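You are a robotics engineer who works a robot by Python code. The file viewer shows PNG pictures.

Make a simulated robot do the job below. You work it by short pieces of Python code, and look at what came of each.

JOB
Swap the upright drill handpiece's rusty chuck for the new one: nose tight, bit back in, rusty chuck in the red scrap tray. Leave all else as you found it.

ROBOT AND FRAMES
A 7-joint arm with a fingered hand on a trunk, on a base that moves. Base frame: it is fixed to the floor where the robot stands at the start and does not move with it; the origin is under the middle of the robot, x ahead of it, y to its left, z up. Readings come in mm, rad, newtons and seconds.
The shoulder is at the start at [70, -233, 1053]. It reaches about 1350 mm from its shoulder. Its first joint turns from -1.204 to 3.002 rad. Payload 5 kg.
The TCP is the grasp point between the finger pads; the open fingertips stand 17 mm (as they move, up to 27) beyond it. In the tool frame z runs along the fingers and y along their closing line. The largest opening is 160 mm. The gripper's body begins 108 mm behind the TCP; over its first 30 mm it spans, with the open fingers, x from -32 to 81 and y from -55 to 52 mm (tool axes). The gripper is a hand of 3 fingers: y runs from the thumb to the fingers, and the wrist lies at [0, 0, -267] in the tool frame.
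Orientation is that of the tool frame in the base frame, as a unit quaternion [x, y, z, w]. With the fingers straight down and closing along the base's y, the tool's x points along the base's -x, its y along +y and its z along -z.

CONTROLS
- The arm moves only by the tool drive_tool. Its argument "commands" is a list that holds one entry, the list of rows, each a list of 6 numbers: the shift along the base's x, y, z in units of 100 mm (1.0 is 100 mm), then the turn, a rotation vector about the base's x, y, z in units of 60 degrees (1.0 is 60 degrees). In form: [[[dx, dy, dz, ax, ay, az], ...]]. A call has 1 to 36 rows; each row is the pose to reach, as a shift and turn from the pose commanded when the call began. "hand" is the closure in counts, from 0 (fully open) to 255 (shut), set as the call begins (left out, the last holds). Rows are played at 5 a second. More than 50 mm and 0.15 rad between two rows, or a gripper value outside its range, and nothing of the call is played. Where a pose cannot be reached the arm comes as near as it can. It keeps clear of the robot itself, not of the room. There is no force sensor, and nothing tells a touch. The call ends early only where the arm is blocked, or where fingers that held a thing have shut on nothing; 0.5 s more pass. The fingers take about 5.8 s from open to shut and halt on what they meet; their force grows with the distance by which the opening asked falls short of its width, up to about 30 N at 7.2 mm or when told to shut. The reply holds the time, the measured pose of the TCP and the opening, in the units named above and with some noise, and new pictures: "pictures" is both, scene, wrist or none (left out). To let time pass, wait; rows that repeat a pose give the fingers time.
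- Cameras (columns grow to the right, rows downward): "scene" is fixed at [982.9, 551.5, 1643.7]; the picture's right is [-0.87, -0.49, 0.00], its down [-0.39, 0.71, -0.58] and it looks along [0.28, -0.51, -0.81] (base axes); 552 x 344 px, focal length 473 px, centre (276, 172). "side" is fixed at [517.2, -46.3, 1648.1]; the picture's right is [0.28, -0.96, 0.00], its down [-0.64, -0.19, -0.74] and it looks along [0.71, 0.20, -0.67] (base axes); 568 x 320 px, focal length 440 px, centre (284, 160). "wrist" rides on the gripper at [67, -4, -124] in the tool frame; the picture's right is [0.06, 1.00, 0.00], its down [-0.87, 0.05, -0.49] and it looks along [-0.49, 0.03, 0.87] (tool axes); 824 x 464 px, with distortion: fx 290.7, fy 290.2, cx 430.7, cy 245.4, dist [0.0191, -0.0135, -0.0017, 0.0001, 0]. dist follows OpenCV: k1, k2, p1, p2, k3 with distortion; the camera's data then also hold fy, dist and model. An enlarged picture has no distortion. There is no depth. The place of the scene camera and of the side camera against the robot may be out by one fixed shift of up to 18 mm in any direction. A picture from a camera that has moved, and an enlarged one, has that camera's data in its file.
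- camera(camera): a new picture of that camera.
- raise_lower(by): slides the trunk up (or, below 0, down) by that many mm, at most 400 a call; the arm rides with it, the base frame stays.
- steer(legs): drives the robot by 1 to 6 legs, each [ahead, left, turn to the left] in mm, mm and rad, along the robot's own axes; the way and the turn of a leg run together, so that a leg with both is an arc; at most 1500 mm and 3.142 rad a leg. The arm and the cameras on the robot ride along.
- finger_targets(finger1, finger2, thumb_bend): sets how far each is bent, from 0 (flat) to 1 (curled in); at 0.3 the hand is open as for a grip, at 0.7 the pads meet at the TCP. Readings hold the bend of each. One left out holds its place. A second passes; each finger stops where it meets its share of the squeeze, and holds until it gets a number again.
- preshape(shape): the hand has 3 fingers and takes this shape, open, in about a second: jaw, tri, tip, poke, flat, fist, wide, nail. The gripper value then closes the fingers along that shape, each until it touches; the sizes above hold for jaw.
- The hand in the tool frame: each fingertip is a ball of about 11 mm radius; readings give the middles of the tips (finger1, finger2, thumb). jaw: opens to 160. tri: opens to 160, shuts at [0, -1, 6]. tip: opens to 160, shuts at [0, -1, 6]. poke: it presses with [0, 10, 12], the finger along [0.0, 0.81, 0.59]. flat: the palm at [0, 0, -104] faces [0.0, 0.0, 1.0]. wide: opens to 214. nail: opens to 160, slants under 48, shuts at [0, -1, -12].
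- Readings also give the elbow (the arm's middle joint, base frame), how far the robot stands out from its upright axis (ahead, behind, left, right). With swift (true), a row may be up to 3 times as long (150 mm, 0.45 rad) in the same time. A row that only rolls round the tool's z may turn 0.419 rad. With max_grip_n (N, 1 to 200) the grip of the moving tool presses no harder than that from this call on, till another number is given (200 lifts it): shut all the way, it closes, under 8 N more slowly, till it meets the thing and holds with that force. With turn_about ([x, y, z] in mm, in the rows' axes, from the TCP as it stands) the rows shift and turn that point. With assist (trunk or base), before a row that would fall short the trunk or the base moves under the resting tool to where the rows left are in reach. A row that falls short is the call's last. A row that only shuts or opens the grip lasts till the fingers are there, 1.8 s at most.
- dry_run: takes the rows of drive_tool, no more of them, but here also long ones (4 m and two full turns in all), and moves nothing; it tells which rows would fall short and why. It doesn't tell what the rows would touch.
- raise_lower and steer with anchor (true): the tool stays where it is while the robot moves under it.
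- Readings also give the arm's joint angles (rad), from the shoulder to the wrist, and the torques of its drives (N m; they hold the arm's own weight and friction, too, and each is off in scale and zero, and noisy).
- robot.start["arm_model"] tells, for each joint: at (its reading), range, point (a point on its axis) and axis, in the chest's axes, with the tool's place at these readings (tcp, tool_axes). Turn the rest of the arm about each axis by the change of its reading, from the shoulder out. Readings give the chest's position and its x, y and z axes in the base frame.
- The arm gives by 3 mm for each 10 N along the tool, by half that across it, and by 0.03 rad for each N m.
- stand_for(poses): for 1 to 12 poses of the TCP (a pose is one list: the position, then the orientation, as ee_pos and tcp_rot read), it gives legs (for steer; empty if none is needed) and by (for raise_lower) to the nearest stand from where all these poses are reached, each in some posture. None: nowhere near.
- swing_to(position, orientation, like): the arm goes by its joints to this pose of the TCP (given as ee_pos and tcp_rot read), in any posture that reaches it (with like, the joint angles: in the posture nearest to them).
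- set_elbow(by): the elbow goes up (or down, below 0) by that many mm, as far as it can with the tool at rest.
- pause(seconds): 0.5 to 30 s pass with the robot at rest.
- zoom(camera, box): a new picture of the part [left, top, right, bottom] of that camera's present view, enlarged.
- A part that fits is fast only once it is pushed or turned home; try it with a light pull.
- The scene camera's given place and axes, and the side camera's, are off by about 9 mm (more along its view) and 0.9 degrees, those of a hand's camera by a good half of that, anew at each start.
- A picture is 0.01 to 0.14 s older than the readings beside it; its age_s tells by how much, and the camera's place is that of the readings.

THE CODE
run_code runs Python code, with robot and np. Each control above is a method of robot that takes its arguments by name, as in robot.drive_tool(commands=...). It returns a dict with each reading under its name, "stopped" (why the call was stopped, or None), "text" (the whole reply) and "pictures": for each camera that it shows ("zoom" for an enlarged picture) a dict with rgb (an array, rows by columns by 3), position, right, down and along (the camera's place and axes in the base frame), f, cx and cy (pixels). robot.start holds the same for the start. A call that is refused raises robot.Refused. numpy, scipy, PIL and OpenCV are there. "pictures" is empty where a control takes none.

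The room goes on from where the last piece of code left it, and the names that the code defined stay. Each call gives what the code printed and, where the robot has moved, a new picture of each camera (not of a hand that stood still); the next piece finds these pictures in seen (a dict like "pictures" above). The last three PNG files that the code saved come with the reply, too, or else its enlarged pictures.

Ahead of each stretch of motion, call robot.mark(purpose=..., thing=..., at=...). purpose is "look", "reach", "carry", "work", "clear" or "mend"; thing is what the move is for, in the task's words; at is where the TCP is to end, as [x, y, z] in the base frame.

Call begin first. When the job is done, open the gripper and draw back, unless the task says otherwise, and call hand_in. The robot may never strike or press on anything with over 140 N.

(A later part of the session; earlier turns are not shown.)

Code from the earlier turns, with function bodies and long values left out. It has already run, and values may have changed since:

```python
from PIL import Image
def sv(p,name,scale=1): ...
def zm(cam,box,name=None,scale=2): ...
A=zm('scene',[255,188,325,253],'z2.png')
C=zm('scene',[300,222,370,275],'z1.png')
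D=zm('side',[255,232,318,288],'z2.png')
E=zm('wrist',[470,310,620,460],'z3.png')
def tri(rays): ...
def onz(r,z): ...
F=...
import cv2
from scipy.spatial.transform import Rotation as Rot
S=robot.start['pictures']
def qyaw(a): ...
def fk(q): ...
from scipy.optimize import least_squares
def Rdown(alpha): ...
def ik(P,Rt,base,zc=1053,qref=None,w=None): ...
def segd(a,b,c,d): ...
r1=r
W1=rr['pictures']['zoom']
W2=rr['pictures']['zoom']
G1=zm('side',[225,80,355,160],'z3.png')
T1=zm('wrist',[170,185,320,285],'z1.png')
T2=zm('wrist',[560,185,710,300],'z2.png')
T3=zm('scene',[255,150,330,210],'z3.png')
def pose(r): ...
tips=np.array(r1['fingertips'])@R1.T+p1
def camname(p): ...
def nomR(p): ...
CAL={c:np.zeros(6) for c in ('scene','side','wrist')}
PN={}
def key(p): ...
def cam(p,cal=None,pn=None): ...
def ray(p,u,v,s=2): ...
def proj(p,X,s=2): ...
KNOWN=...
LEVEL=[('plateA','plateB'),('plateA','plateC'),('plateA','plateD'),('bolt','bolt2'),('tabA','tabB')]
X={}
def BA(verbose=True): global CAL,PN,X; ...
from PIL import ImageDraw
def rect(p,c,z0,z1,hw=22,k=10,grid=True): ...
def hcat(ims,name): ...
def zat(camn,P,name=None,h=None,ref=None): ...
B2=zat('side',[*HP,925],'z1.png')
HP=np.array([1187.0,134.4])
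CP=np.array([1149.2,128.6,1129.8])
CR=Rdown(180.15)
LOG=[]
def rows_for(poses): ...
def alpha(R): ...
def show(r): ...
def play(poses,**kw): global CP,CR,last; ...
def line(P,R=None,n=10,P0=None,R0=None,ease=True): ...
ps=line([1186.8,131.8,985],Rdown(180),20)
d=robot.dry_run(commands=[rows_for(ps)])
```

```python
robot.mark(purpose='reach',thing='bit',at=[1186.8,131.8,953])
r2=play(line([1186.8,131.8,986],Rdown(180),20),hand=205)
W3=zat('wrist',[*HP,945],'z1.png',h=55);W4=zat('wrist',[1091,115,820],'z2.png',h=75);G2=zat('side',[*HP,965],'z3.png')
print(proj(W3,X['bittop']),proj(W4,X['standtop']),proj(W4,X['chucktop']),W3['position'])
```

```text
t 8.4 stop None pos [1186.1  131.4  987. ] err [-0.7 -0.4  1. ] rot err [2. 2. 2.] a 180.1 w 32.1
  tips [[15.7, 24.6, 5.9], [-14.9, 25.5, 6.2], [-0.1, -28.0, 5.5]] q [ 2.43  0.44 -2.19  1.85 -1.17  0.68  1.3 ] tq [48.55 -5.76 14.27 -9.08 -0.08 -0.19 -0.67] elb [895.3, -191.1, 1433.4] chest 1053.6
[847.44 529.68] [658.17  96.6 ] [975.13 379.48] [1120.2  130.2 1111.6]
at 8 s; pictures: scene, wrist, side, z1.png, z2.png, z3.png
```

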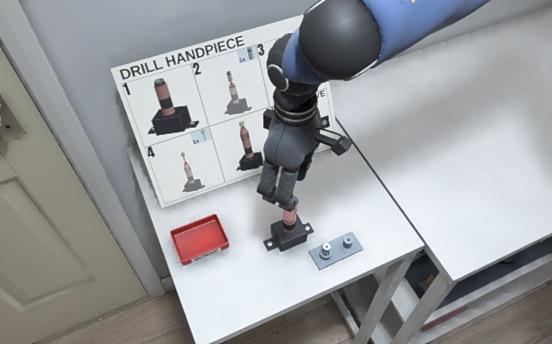

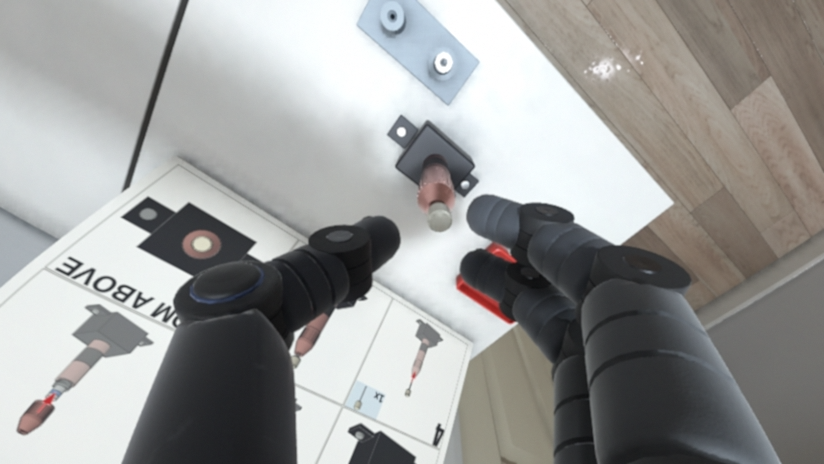

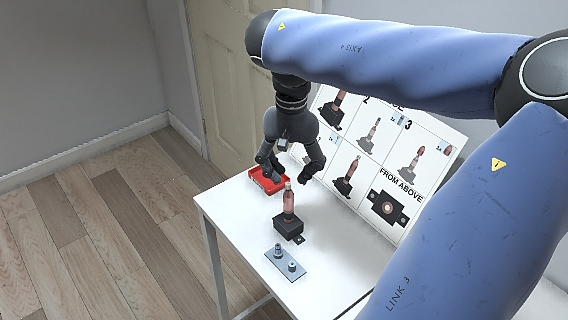

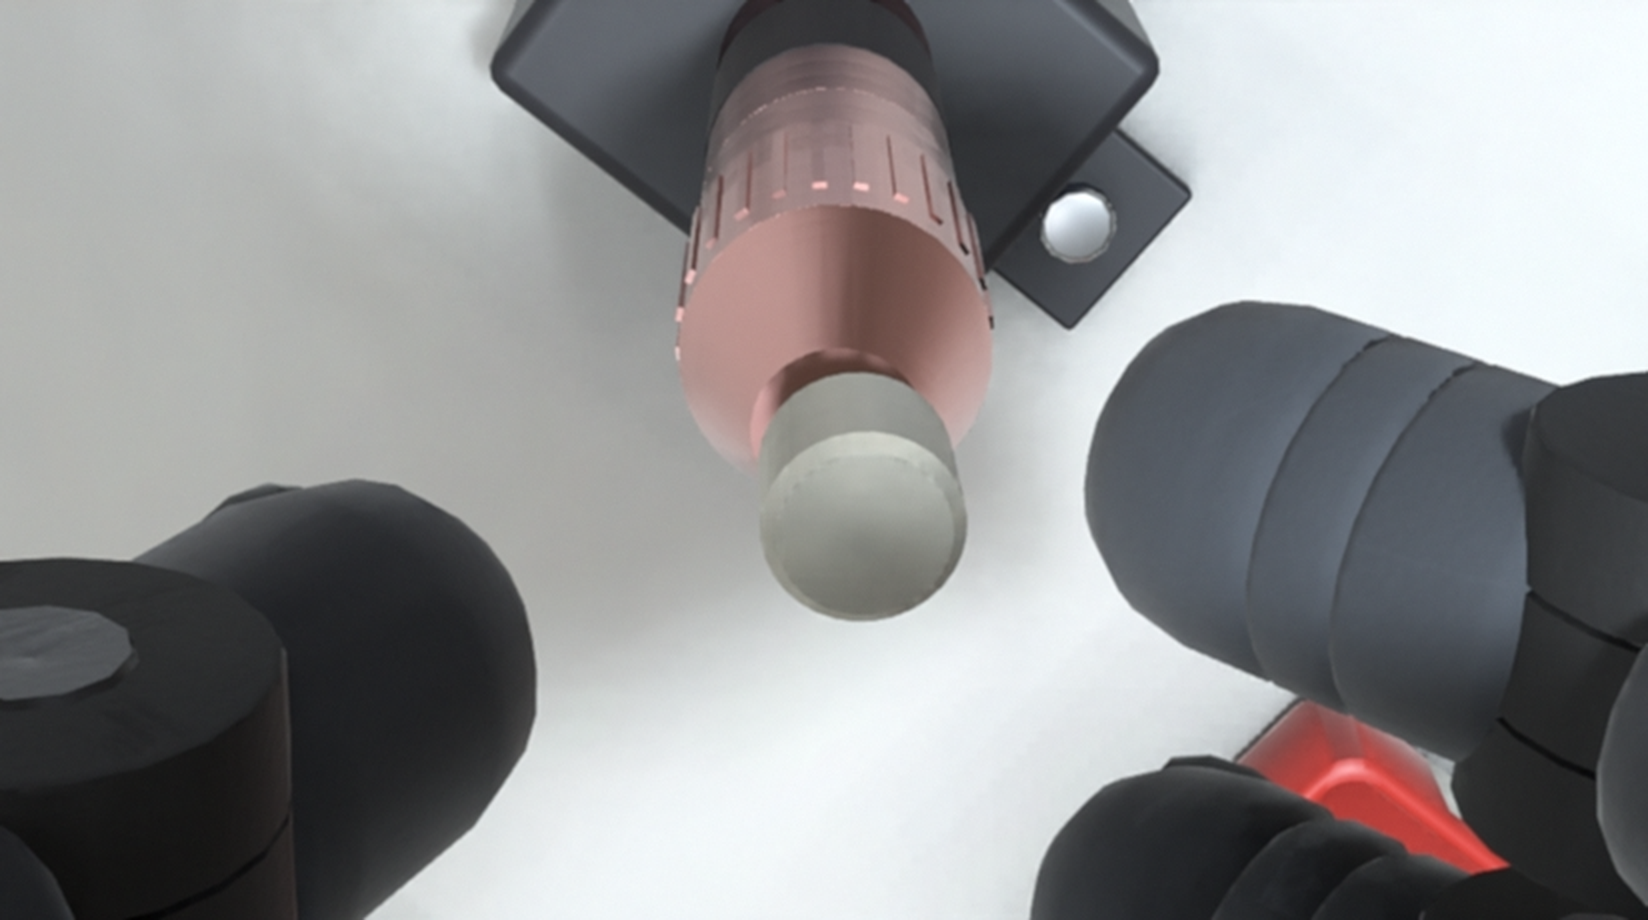

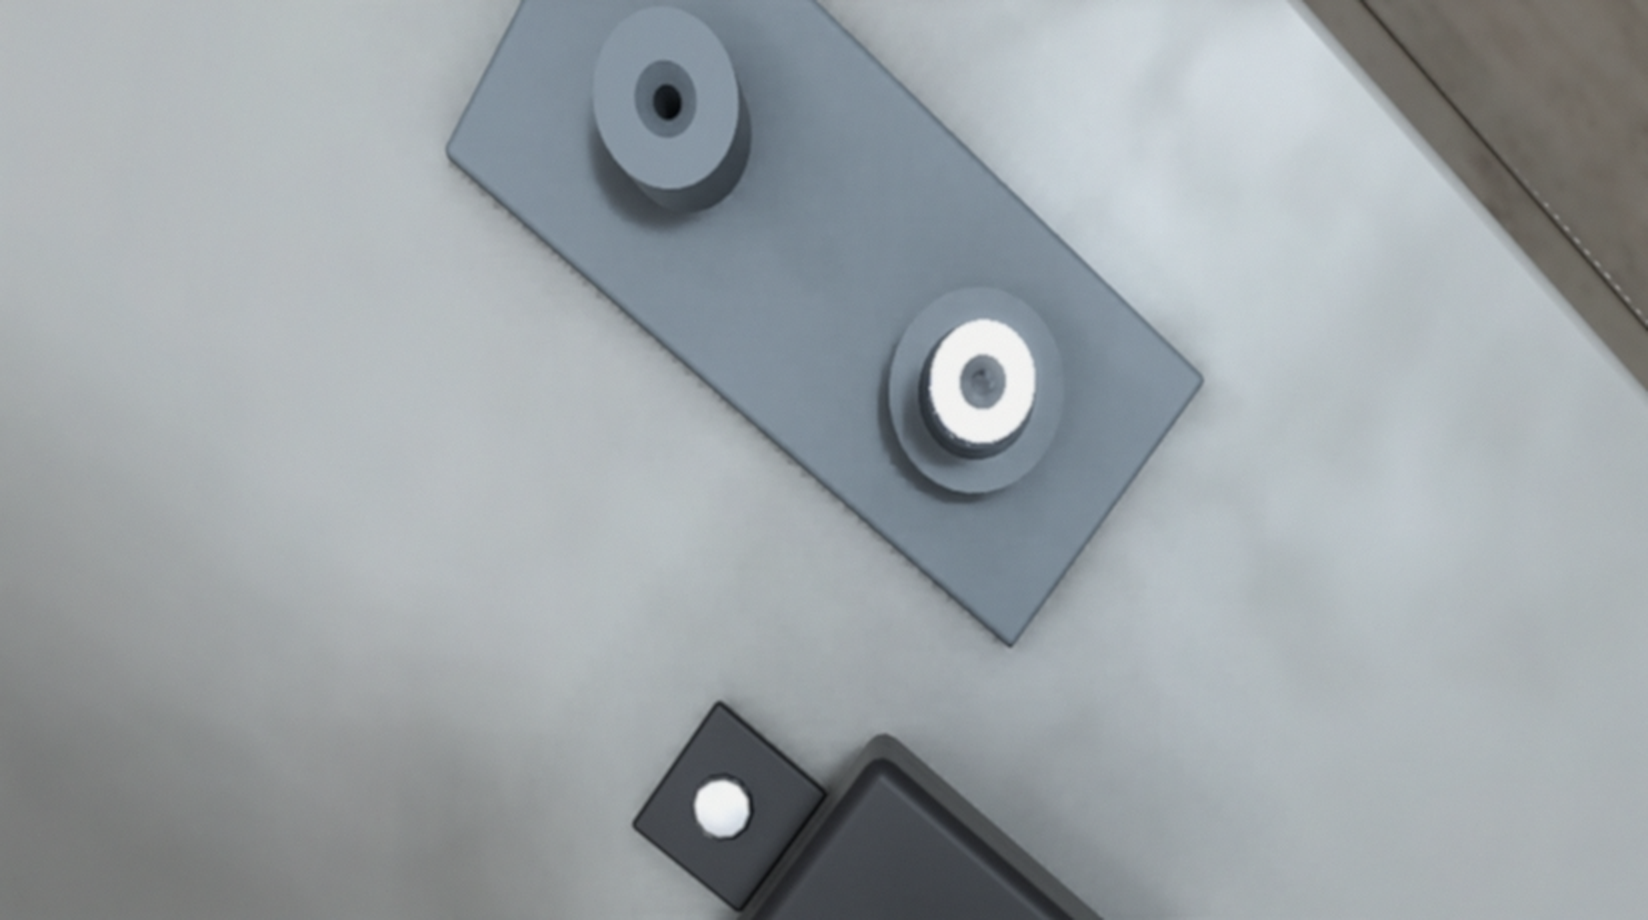

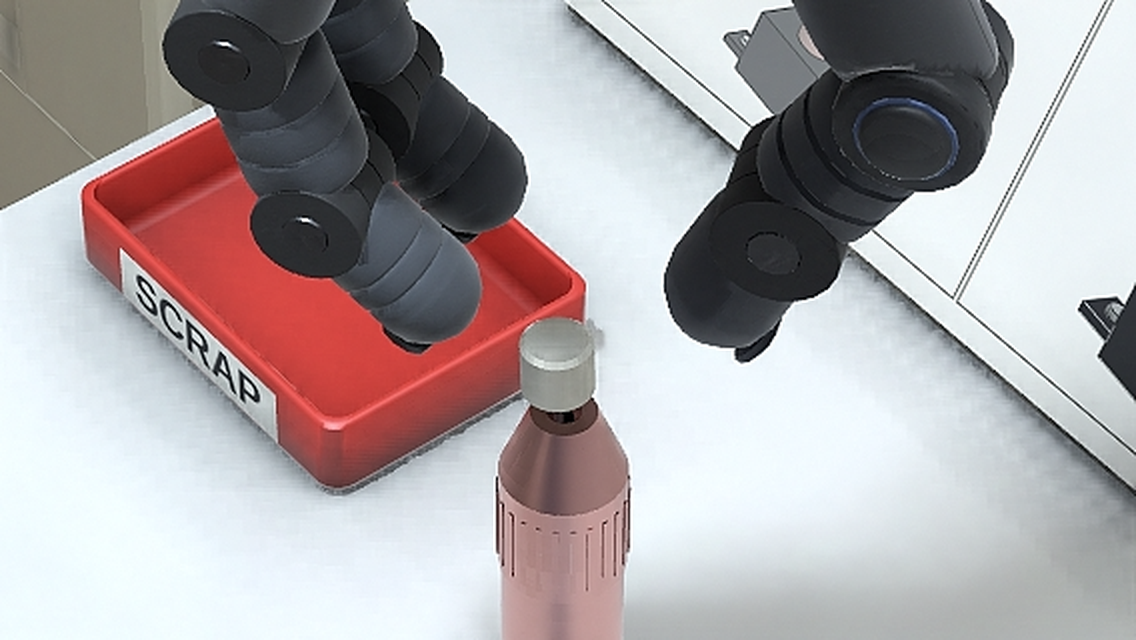

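```python
F['bittop']+=[(W3,863,534)];F['bolt2']+=[(W3,1079,226)]
F['chucktop']+=[(W4,982,381)];F['standtop']+=[(W4,666,98)];F['bolt']+=[(W4,722,807)];F['cuptop']+=[(W4,976,390)]
F['plateA']+=[(W4,446,151)];F['plateC']+=[(W4,1204,379)];F['plateD']+=[(W4,1011,647)];F['tabA']+=[(W4,719,701)];F['tabB']+=[(W4,633,825)]
p2,R2=pose(r2);tp=np.array([[15,25,6],[-15,25,6],[0,-28,5.3]])@R2.T+(p2+CP)/2
KNOWN+=[(W3,1275,490,tp[0],.8),(W3,1206,938,tp[1],1.2),(W3,334,680,tp[2],.8),(G2,422,283,tp[0],.8),(G2,468,173,tp[1],.8),(G2,730,282,tp[2],.8)]
BA()
for a,b,t in [((W3,1275,490),(G2,422,283),tp[0]),((W3,1206,938),(G2,468,173),tp[1]),((W3,334,680),(G2,730,282),tp[2])]:
    print(tri([ray(*a),ray(*b)]),t)
```

```text
cost 35.57520862861463 103 max 1.7405639223554148
scene [ -0.81 -16.96   3.22   0.68  -0.91  -7.66] [2.63 2.46 3.25 3.16 3.55 3.66]
side [ 1.4  -6.78  4.32 -1.34 -0.53 -3.74] [3.64 3.67 3.02 3.92 3.87 3.12]
wrist [ -2.29  -3.86   2.81   3.35 -10.44   1.11] [0.79 0.75 0.99 2.49 2.84 3.13]
(np.float64(616.6), np.float64(-129.4), np.float64(1255.2)) [ 0.14 -0.66  0.01 -0.32  0.09  2.65]
(np.float64(1082.7), np.float64(124.7), np.float64(1254.0)) [ 0.01  0.42  0.17 -0.11  0.3  -0.49]
(np.float64(1120.2), np.float64(130.2), np.float64(1111.6)) [-0.16 -0.48 -0.35 -0.54 -0.08 -0.85]
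bittop [1186.52  135.44  956.61] [0.68 0.37 0.95] [0.1  0.12 0.05 0.1  0.04]
chucktop [1104.44  134.79  839.33] [0.78 0.63 1.23] [0.15 0.23 0.22 0.14 0.1 ]
standtop [1076.24   93.39  825.08] [0.82 0.69 1.29] [0.13 0.09 0.16 0.05 0.02]
bolt [1161.88   99.25  805.22] [0.96 0.68 1.44] [0.07 0.27 0.45 0.29 0.17]
plateA [1080.21   60.46  801.54] [0.91 0.77 1.39] [0.39 0.26 0.53 0.27 0.03]
plateB [1044.41   84.99  801.59] [0.89 0.81 1.39] [0.19 0.15 0.2  0.27]
plateC [1100.34  167.35  801.52] [0.88 0.77 1.39] [0.29 0.26 0.3  0.19 0.12]
plateD [1136.49  142.74  801.55] [0.92 0.74 1.4 ] [0.21 0.05 0.23]
bolt2 [1210.93  167.89  805.23] [1.05 0.75 1.45] [0.01 0.11 0.1 ]
cuptop [1104.33  134.78  813.74] [0.83 0.68 1.36] [0.16 0.32 0.26 0.17]
tabA [1146.87   98.27  801.63] [0.94 0.69 1.42] [0.28 0.01 0.28 0.13 0.19]
tabB [1165.79   84.71  801.61] [0.98 0.69 1.42] [0.1  0.14 0.33 0.17 0.19]
(array([1171.5 ,  157.04,  980.6 ]), array([0.03, 0.03])) [1171.39  156.58  980.58]
(array([1201.93,  157.41,  980.51]), array([0.14, 0.14])) [1201.39  156.64  980.52]
(array([1187.55,  103.39,  980.2 ]), array([0.39, 0.39])) [1186.5   103.61  981.14]
at 8 s; pictures: none, as the robot has not moved
```

```python
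HP=X['bittop'][:2]+np.array([0.2,-1.66])
play(line([1186.6,131.8,956],None,6),hand=215)
r3=play([(CP,CR)],hand=255,max_grip_n=15)
W5=zat('wrist',[*HP,945],'z1.png',h=55);G3=zat('side',[*HP,950],'z2.png')
```

```text
t 10.0 stop None pos [1185.8  133.3  955.5] err [-0.8  1.5 -0.5] rot err [2. 2. 2.] a 180.1 w 25.0
  tips [[14.7, 22.9, 6.9], [-15.8, 22.7, 7.4], [0.1, -25.3, 5.1]] q [ 2.4   0.45 -2.19  1.88 -1.16  0.63  1.33] tq [49.01 -4.35 15.85 -8.9   0.02 -0.29 -0.4 ] elb [908.5, -197.5, 1419.8] chest 1053.6
t 11.7 stop None pos [1185.6  132.1  954.5] err [-1.   0.3 -1.5] rot err [2. 2. 0.] a 180.0 w 0.0
  tips [[15.2, 2.5, 3.9], [-14.5, 3.3, 3.6], [0.6, -10.3, 4.1]] q [ 2.4   0.45 -2.2   1.88 -1.15  0.63  1.33] tq [49.01 -6.74 20.28 -9.05  0.94 -0.11 -0.68] elb [908.9, -195.4, 1421.2] chest 1051.8
at 12 s; pictures: scene, wrist, side, z1.png, z2.png
```

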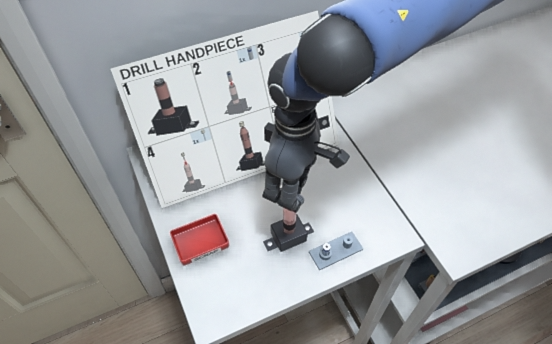

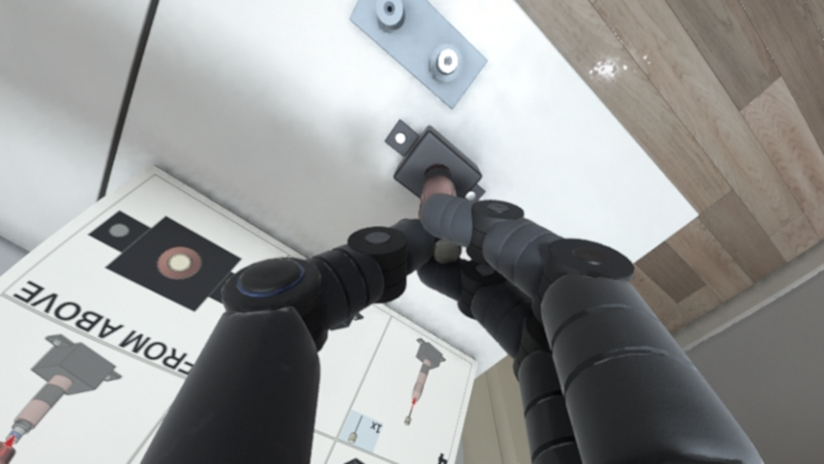

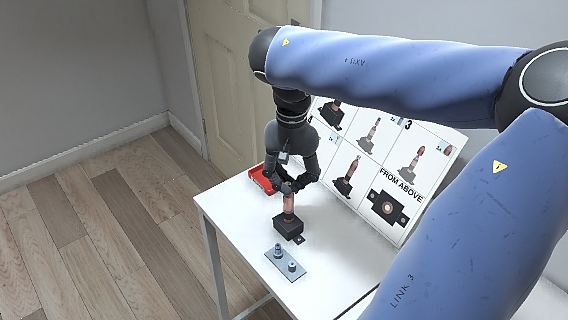

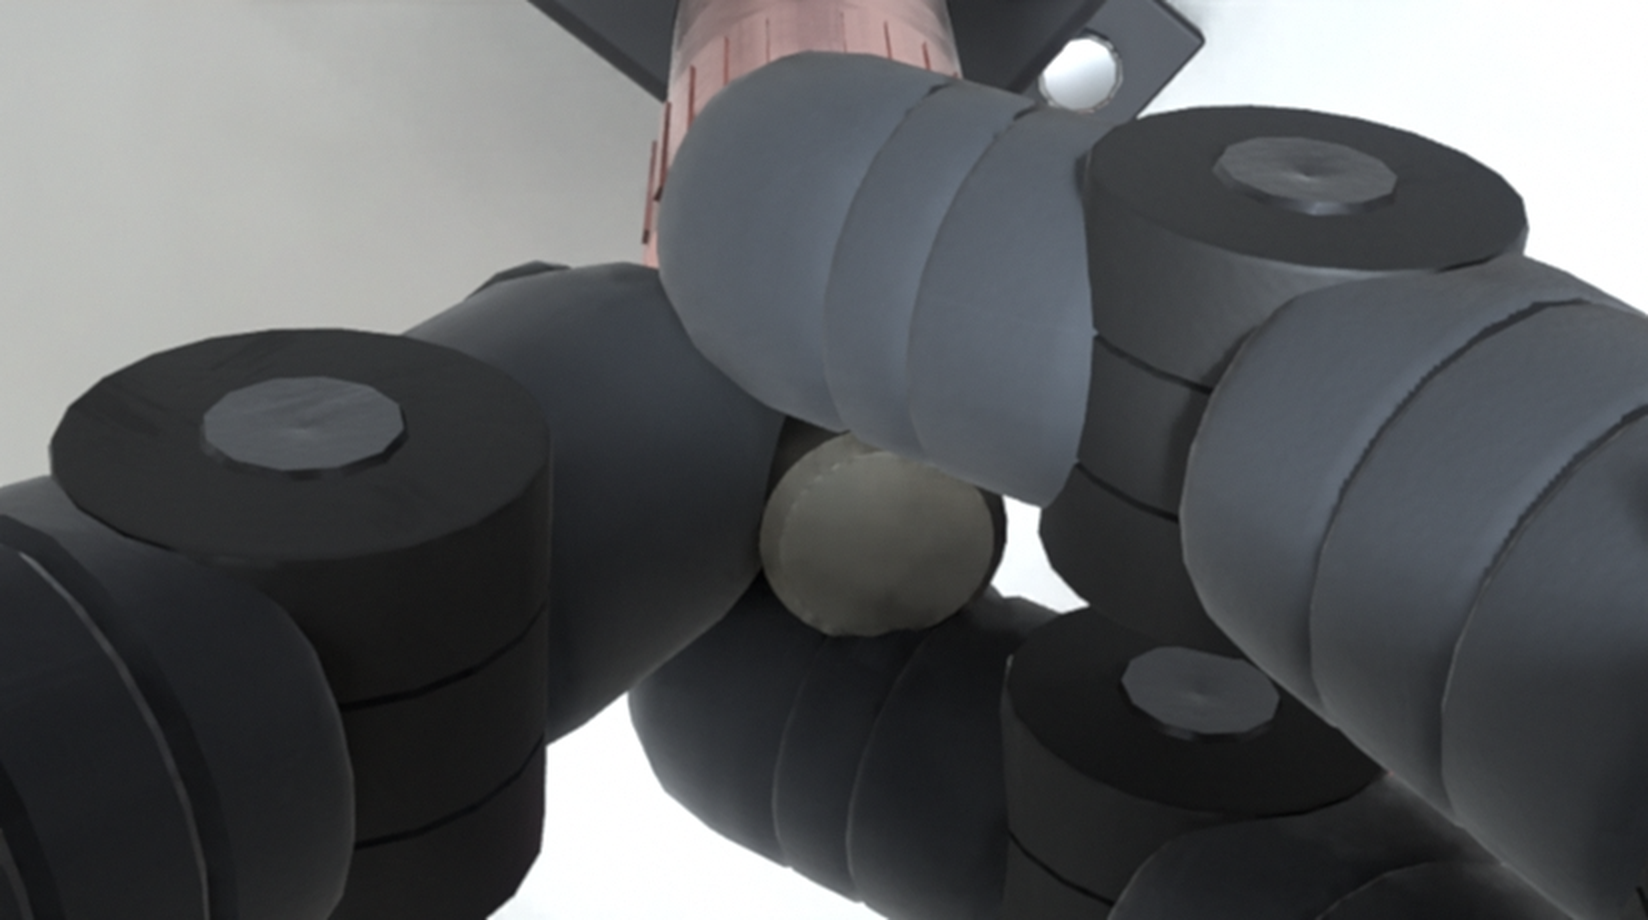

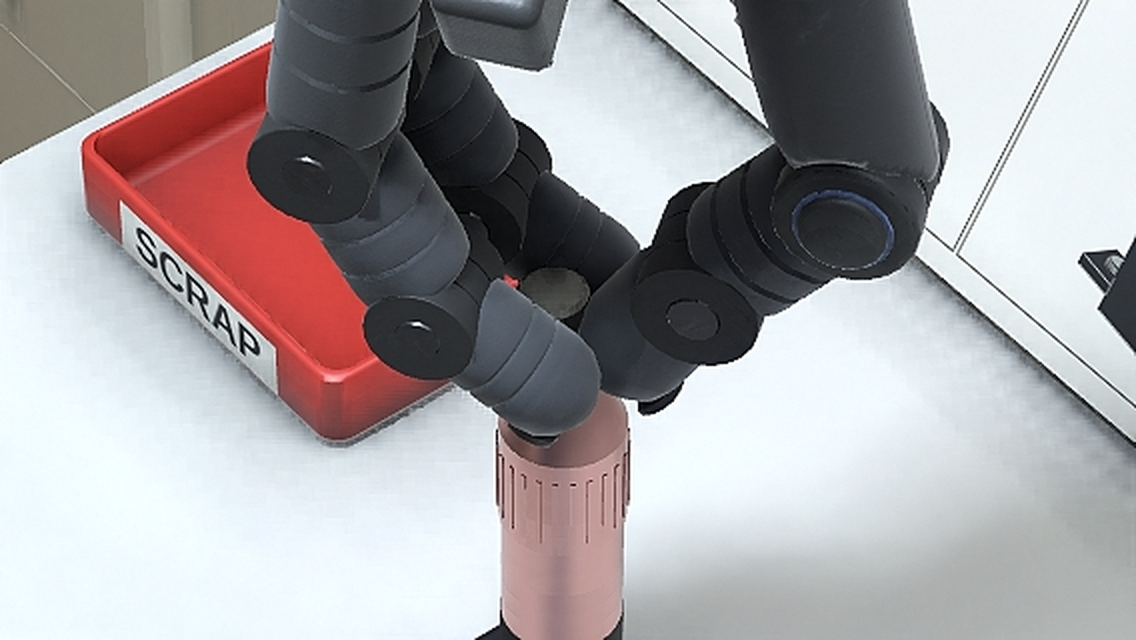

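```python
print(r3['text'])
print(proj(W5,X['bolt2']),proj(W5,X['bittop']),proj(G3,X['bittop']))
print(tri([ray(W5,886,543),ray(G3,555,293)]))
print(tri([ray(W5,848,243),ray(G3,540,375)]),tri([ray(W5,580,465),ray(G3,645,338)]))
zat('scene',[*HP,950],'z1.png');zm('wrist',[330,170,560,330],'z2.png')
```

```text
time_s: 11.7
ee_pos: [1185.6, 132.1, 954.5]
tcp_rot: [0.0, 1.0, 0.001, -0.001]
grip_width: 0.0
shape: jaw
bend: [0.73, 0.73, 0.7]
fingertips: [[15.2, 2.5, 3.9], [-14.5, 3.3, 3.6], [0.6, -10.3, 4.1]]
joint angles: [2.4, 0.447, -2.197, 1.876, -1.148, 0.632, 1.328]
joint torques: [49.01, -6.74, 20.28, -9.05, 0.94, -0.11, -0.68]
elbow: [908.9, -195.4, 1421.2]
joints allow a turn about the tool's z of: [1.745, -4.363]
trunk travel left (down, up): [-443.0, 497.0]
robot x, y, heading: [466.8, 249.1, 0.005]
stands out: [780.0, 280.0, 280.0, 547.0]
chest position: [470.7, 247.5, 1051.8]
chest axes: [[1.0, 0.0035, -0.0045], [-0.0034, 1.0, 0.0038], [0.0046, -0.0038, 1.0]]
[1074.61   85.56] [856.04 552.07] [556.87 295.49]
(array([1185.5,  136.3,  957.8]), array([0.76, 0.76]))
(array([1169.13,  133.72,  953.11]), array([0.02, 0.02])) (array([1186.  ,  118.77,  950.09]), array([0.72, 0.72]))
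at 12 s; pictures: z1.png, z2.png
```

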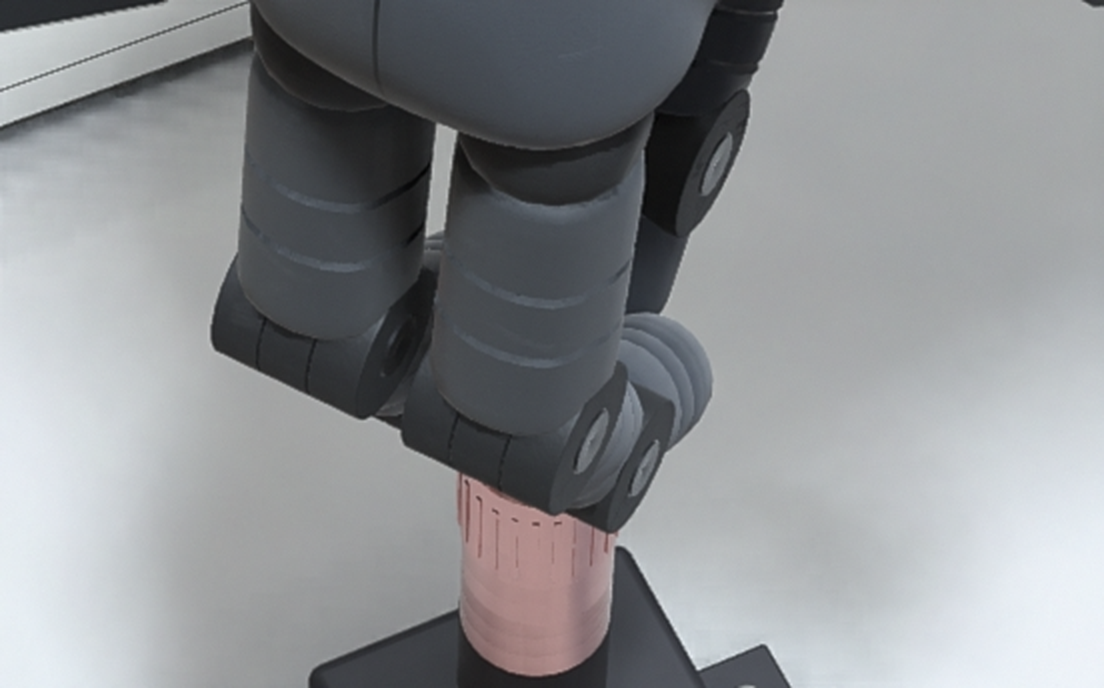

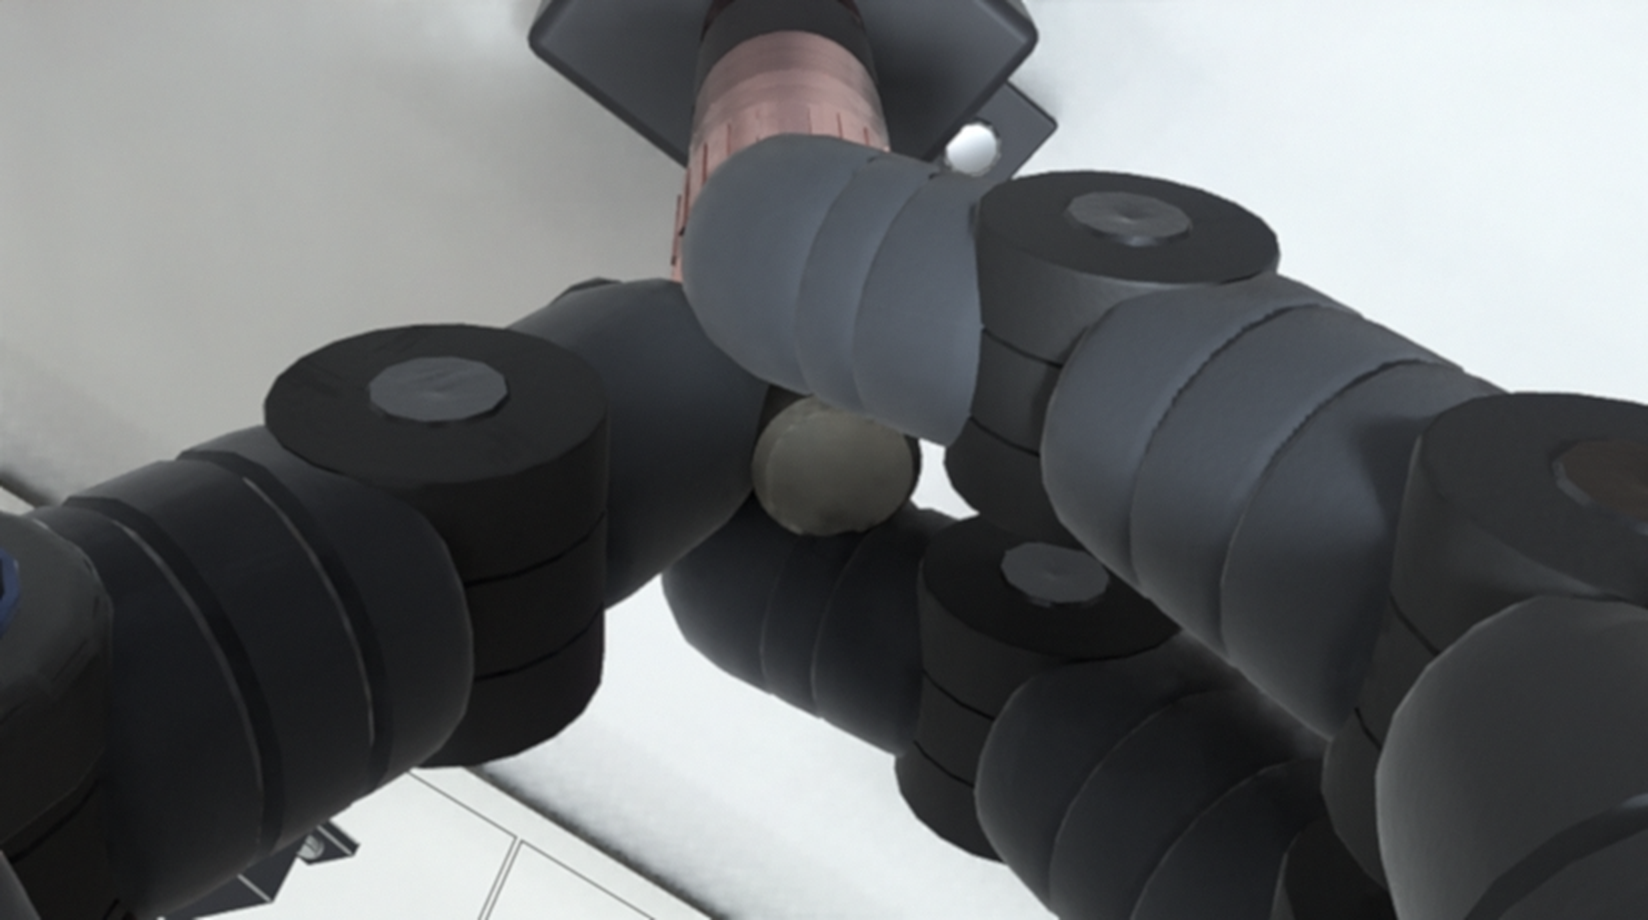

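```python
robot.mark(purpose='mend',thing='bit',at=CP.tolist())
def fing(a,b=None,t=None):
    global last
    r=robot.finger_targets(finger1=a,finger2=a if b is None else b,thumb_bend=a if t is None else t);last=r;show(r);print('  bend',r['bend']);LOG.append((CP.copy(),CR.copy(),r));return r
r4=fing(0.695,t=0.692)
W5=zat('wrist',[*HP,945],'z1.png',h=55);G3=zat('side',[*HP,950],'z2.png')
print(proj(W5,X['bolt2']),proj(W5,X['bittop']),proj(G3,X['bittop']))
```

```text
t 13.0 stop None pos [1184.5  132.9  956.3] err [-2.1  1.1  0.3] rot err [2. 2. 2.] a 180.1 w 14.9
  tips [[15.3, 11.5, 7.0], [-14.7, 13.3, 6.7], [-0.3, -13.1, 4.8]] q [ 2.4   0.45 -2.2   1.87 -1.15  0.63  1.33] tq [48.37 -6.42 14.28 -9.09  0.37 -0.17 -0.68] elb [908.4, -192.7, 1421.7] chest 1051.8
  bend [0.69, 0.69, 0.7]
[1079.58  107.69] [858.18 549.45] [556.87 295.49]
at 13 s; pictures: scene, wrist, side, z1.png, z2.png
```

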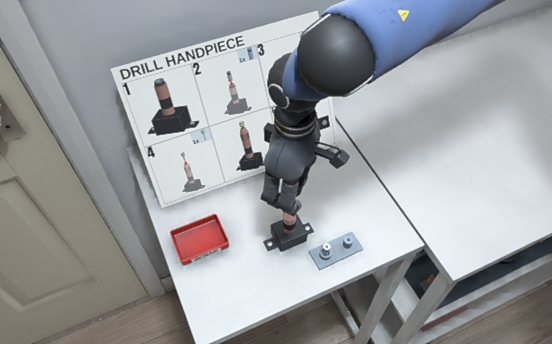

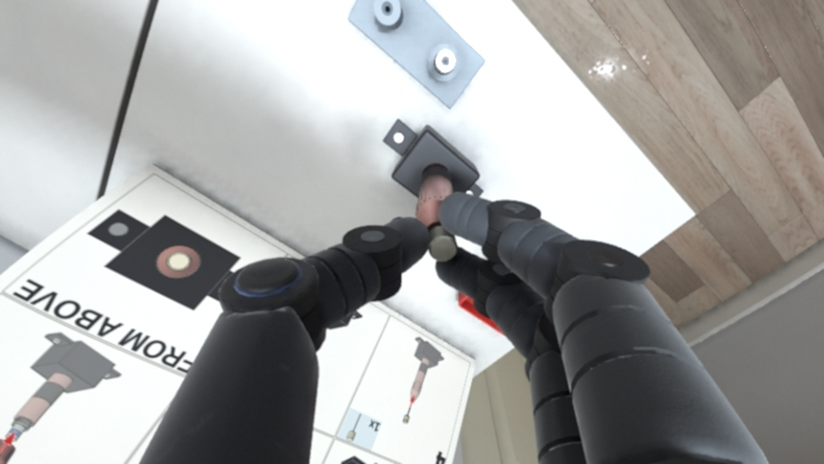

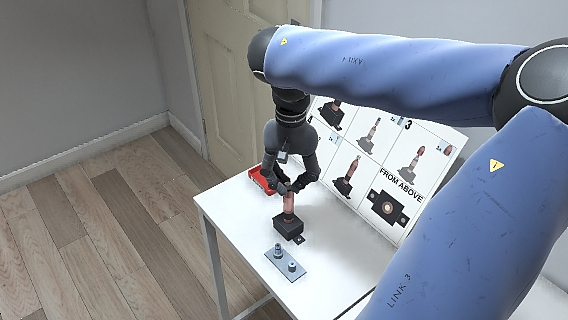

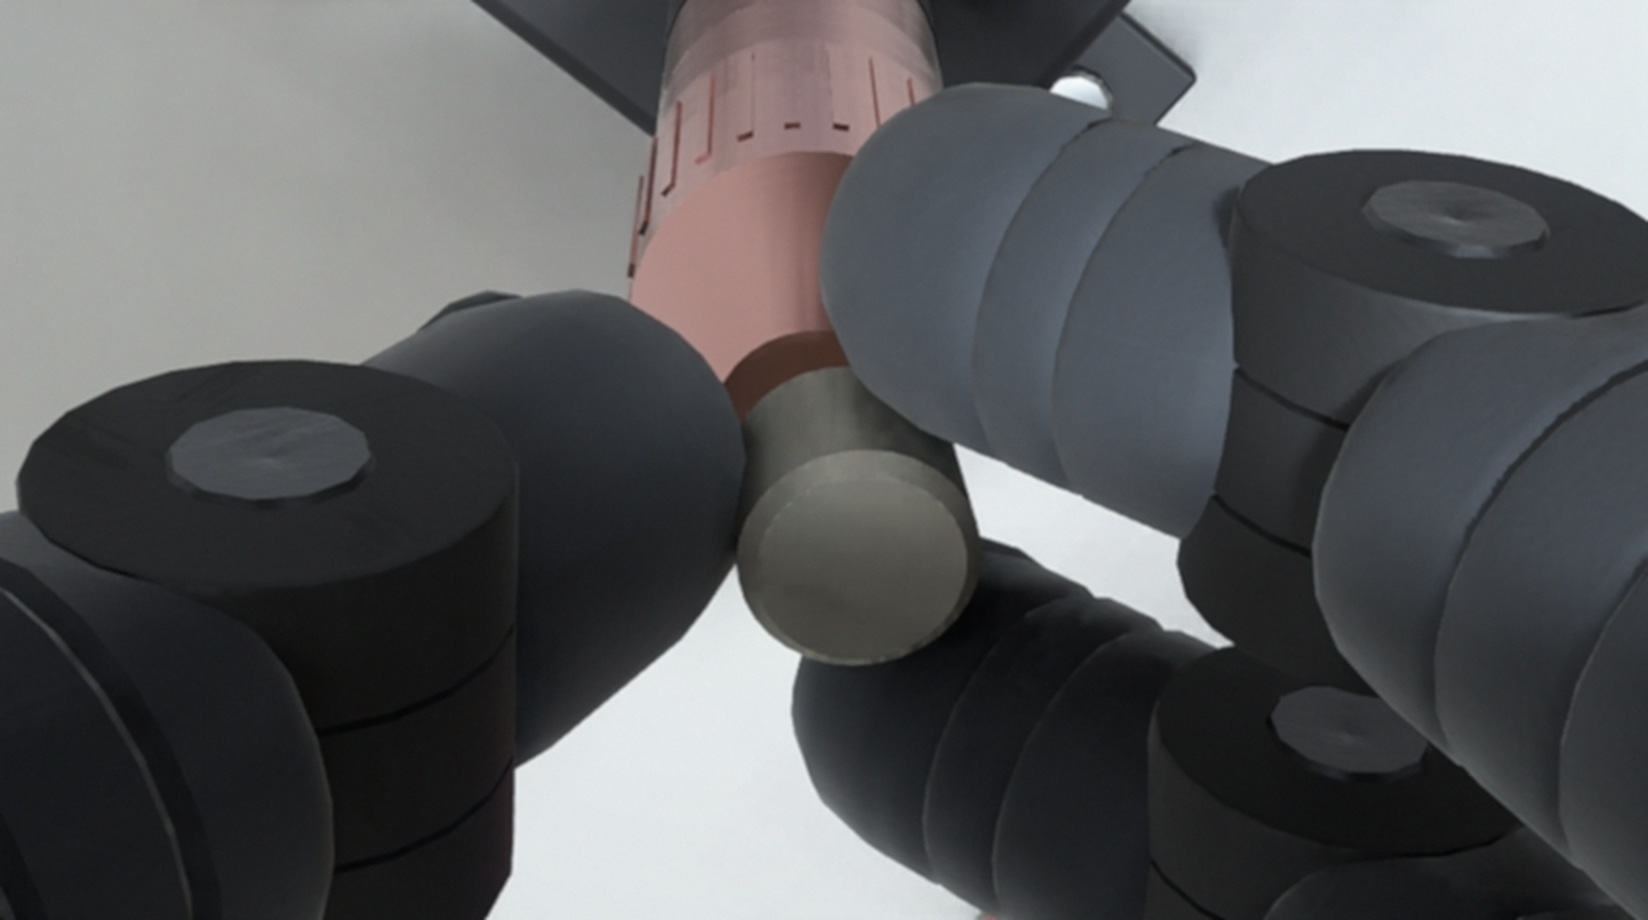

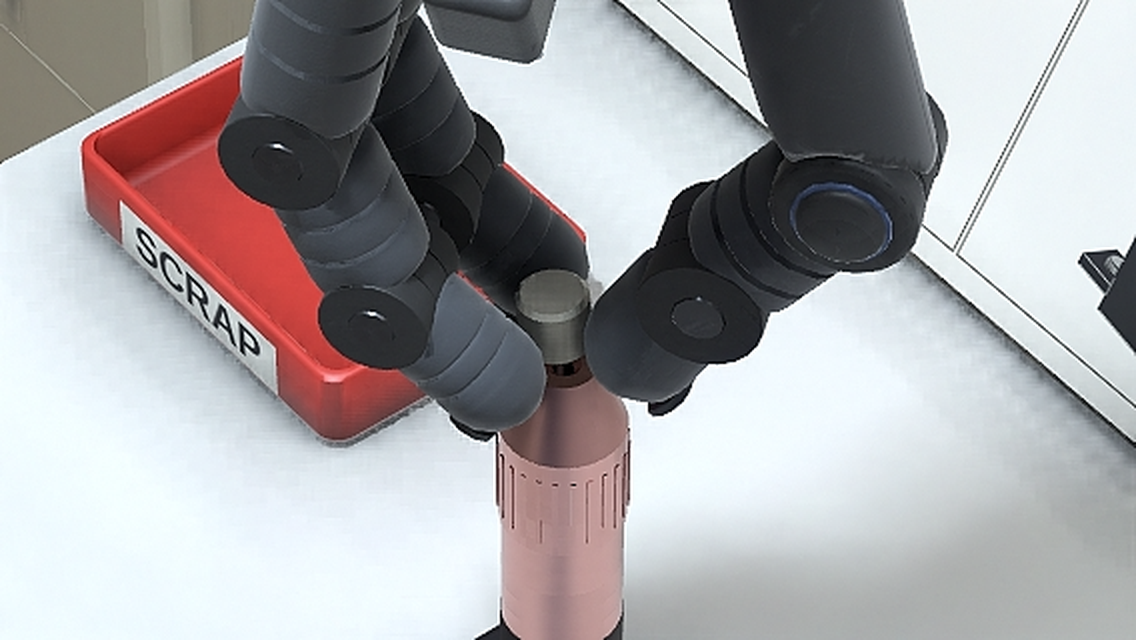

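```python
robot.mark(purpose='work',thing='bit',at=[1186.6,131.3,1000])
r5=play(line([1186.6,131.6,966],None,5))
W6=zm('wrist',[385,180,495,290],'z1.png');G4=zat('side',[*HP,950],'z2.png')
```

```text
t 14.4 stop None pos [1185.7  132.6  967.4] err [-0.9  1.   1.4] rot err [2. 2. 2.] a 180.1 w 15.7
  tips [[15.1, 12.5, 5.8], [-14.4, 12.6, 7.2], [0.5, -13.5, 5.3]] q [ 2.41  0.44 -2.2   1.87 -1.16  0.65  1.32] tq [49.28 -6.55 15.15 -8.82 -0.09 -0.19 -0.48] elb [900.3, -191.1, 1423.9] chest 1051.8
at 14 s; pictures: scene, wrist, side, z1.png, z2.png
```

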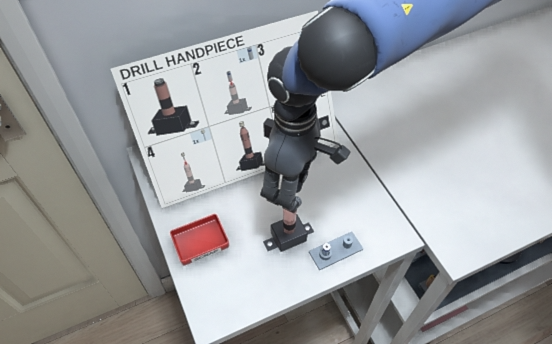

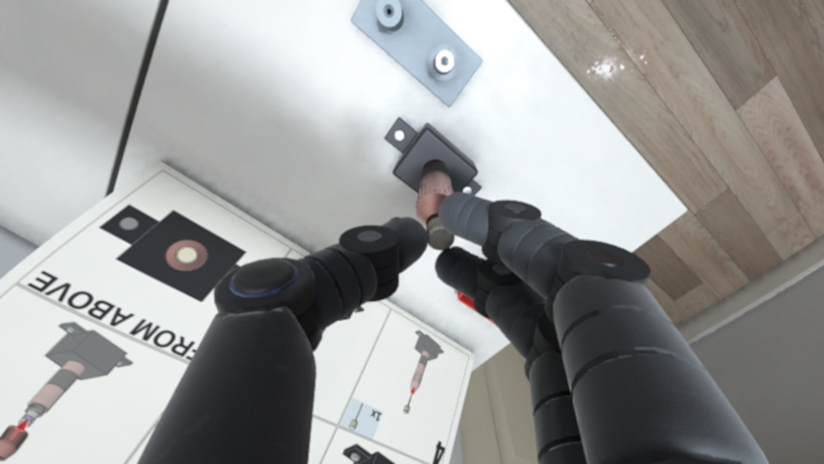

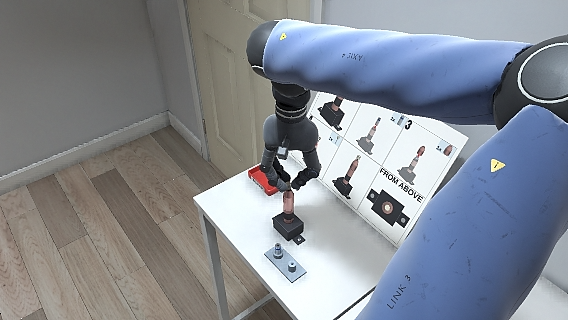

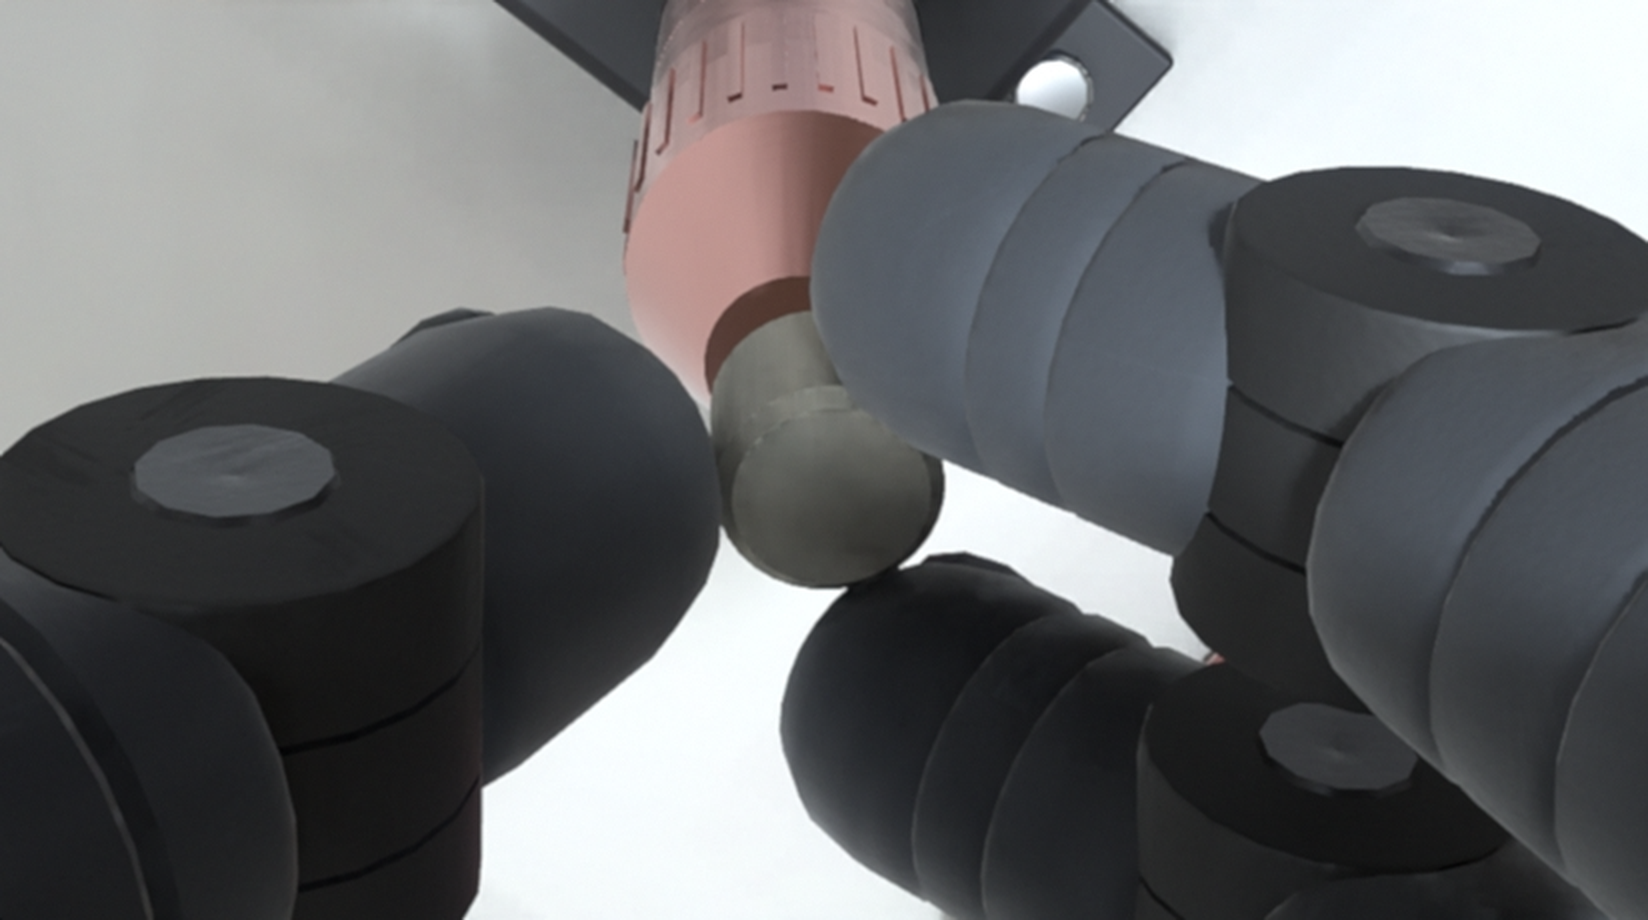

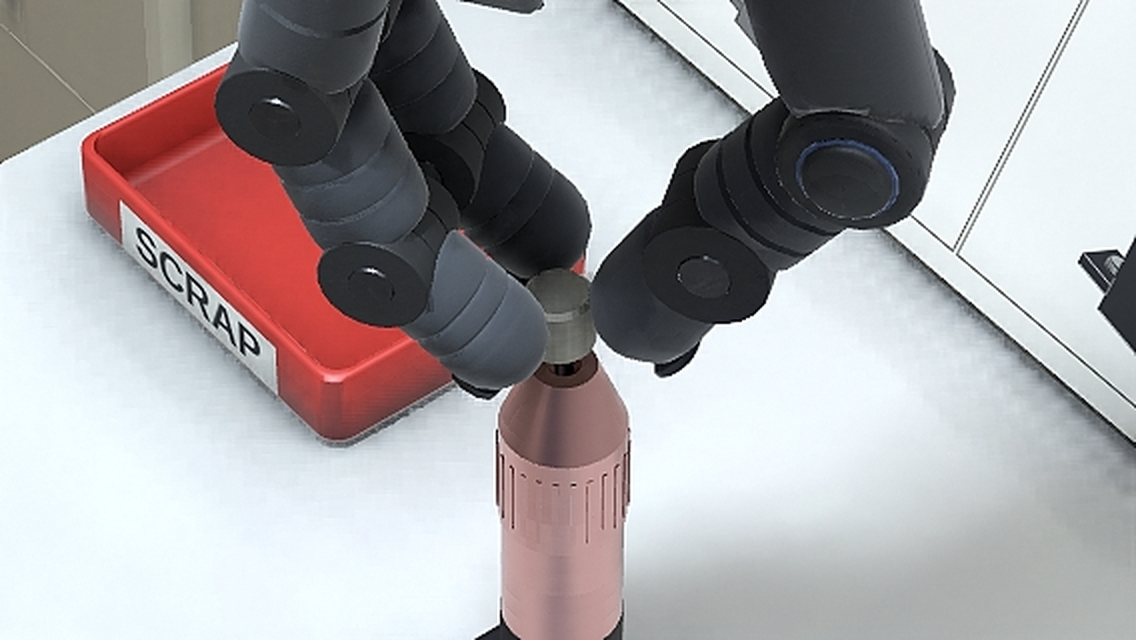

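```python
HE=[]
for r_,w in [(robot.start,E),(r1,W1),(r2,W3),(r4,W5),(r5,W6)]:
    p,R=pose(r_);HE.append((R.T@(w['position']-p),R.T@nomR(w)));print(HE[-1][0])
def handeye():
    t=np.mean([h[0] for h in HE],0);t=np.clip(t,[66.5,-4.5,-124.5],[67.5,-3.5,-123.5])
    Rn=Rot.from_matrix([h[1] for h in HE]).mean().as_matrix();c=CAL['wrist']
    return t+Rn@c[:3],Rn@Rot.from_rotvec(c[3:]/1000).as_matrix()
def tray_(p,u,v,s=2):
    o,R=handeye();d=R@np.array([(u/s-p['cx'])/p['f'],(v/s-p['cy'])/p['f'],1]);return o,d/np.linalg.norm(d)
print(handeye())
print('head',onz(tray_(W5,863,566),-0.6),'f1',onz(tray_(W5,1012,273),6.5),'thumb',onz(tray_(W5,545,490),5),'f2',onz(tray_(W5,963,712),6.5))
print('head',onz(tray_(W6,831,496),9.6))
print('nose cone base',onz(tray_(W5,805,152),956-922.7),onz(tray_(W6,795,110),966.2-922.7))
```

```text
[  66.36   -4.32 -126.18]
[  66.25   -3.02 -124.17]
[  66.15   -0.82 -124.47]
[  64.86   -3.72 -125.98]
[  65.56   -3.02 -124.78]
(array([  68.33,   -5.91, -120.15]), array([[ 0.06, -0.87, -0.49],
       [ 1.  ,  0.05,  0.02],
       [ 0.01, -0.49,  0.87]]))
head [-0.64  3.11 -0.6 ] f1 [14.83 10.53  6.5 ] thumb [  0.12 -15.47   5.  ] f2 [-14.85  10.69   6.5 ]
head [-0.59  1.98  9.6 ]
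nose cone base [11.36 -0.68 33.3 ] [11.85 -0.74 43.5 ]
at 14 s; pictures: none, as the robot has not moved
```

```python
def Jac(r):
    p,R,pts,axs=fk(np.array(r['joint angles']));Rc=np.array(r['chest axes']).T
    return np.array([Rc@np.cross(a,p-t) for a,t in zip(axs,pts)])/1000
SG=np.array([1.0,.8,.6,.3,.1,.1,.15])
def force(r,refs):
    t0=np.mean([x['joint torques'] for x in refs],0);J=Jac(r)
    f,*_=np.linalg.lstsq(J/SG[:,None],(np.array(r['joint torques'])-t0)/SG,rcond=None);return f  # force the hand exerts
print(Jac(r3));ref0=[LOG[1][2],r5]
print(force(r3,ref0),force(r4,ref0))
robot.mark(purpose='mend',thing='bit',at=[1187.2,131.0,956])
ra=play(line([1187.2,131.0,955.5],None,4),hand=234);ref0.append(ra)
r6=fing(0.715,t=0.70);print(force(r6,ref0))
WB=[385,180,495,290]
W6=zm('wrist',WB,'z1.png');G4=zat('side',[*HP,950],'z2.png')
```

```text
[[ 0.09 -0.    0.64]
 [ 0.08 -0.37  0.08]
 [-0.04  0.48  0.35]
 [-0.49  0.01 -0.29]
 [ 0.07  0.3  -0.  ]
 [-0.26  0.06 -0.  ]
 [ 0.    0.   -0.  ]]
[-0.1   3.54  2.21] [ 0.39  1.15 -1.28]
t 15.5 stop None pos [1187.1  131.8  957.1] err [-0.1  0.8  1.6] rot err [2. 2. 2.] a 180.1 w 11.7
  tips [[15.0, 17.1, 6.2], [-14.9, 17.9, 6.7], [-0.2, -18.5, 5.0]] q [ 2.4   0.45 -2.2   1.87 -1.15  0.63  1.32] tq [48.38 -5.45 14.55 -8.06  0.02 -0.38 -0.72] elb [906.7, -192.7, 1420.0] chest 1051.8
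t 16.7 stop None pos [1187.1  131.6  956.9] err [-0.1  0.6  1.4] rot err [2. 2. 2.] a 180.1 w 7.2
  tips [[14.8, 5.4, 3.4], [-15.3, 5.2, 4.1], [0.4, -11.9, 5.2]] q [ 2.4   0.45 -2.2   1.87 -1.15  0.63  1.32] tq [49.06 -5.37 15.45 -9.24  0.32 -0.32 -0.57] elb [906.7, -192.7, 1420.0] chest 1051.8
  bend [0.72, 0.72, 0.7]
[0.54 0.94 0.73]
at 17 s; pictures: scene, wrist, side, z1.png, z2.png
```

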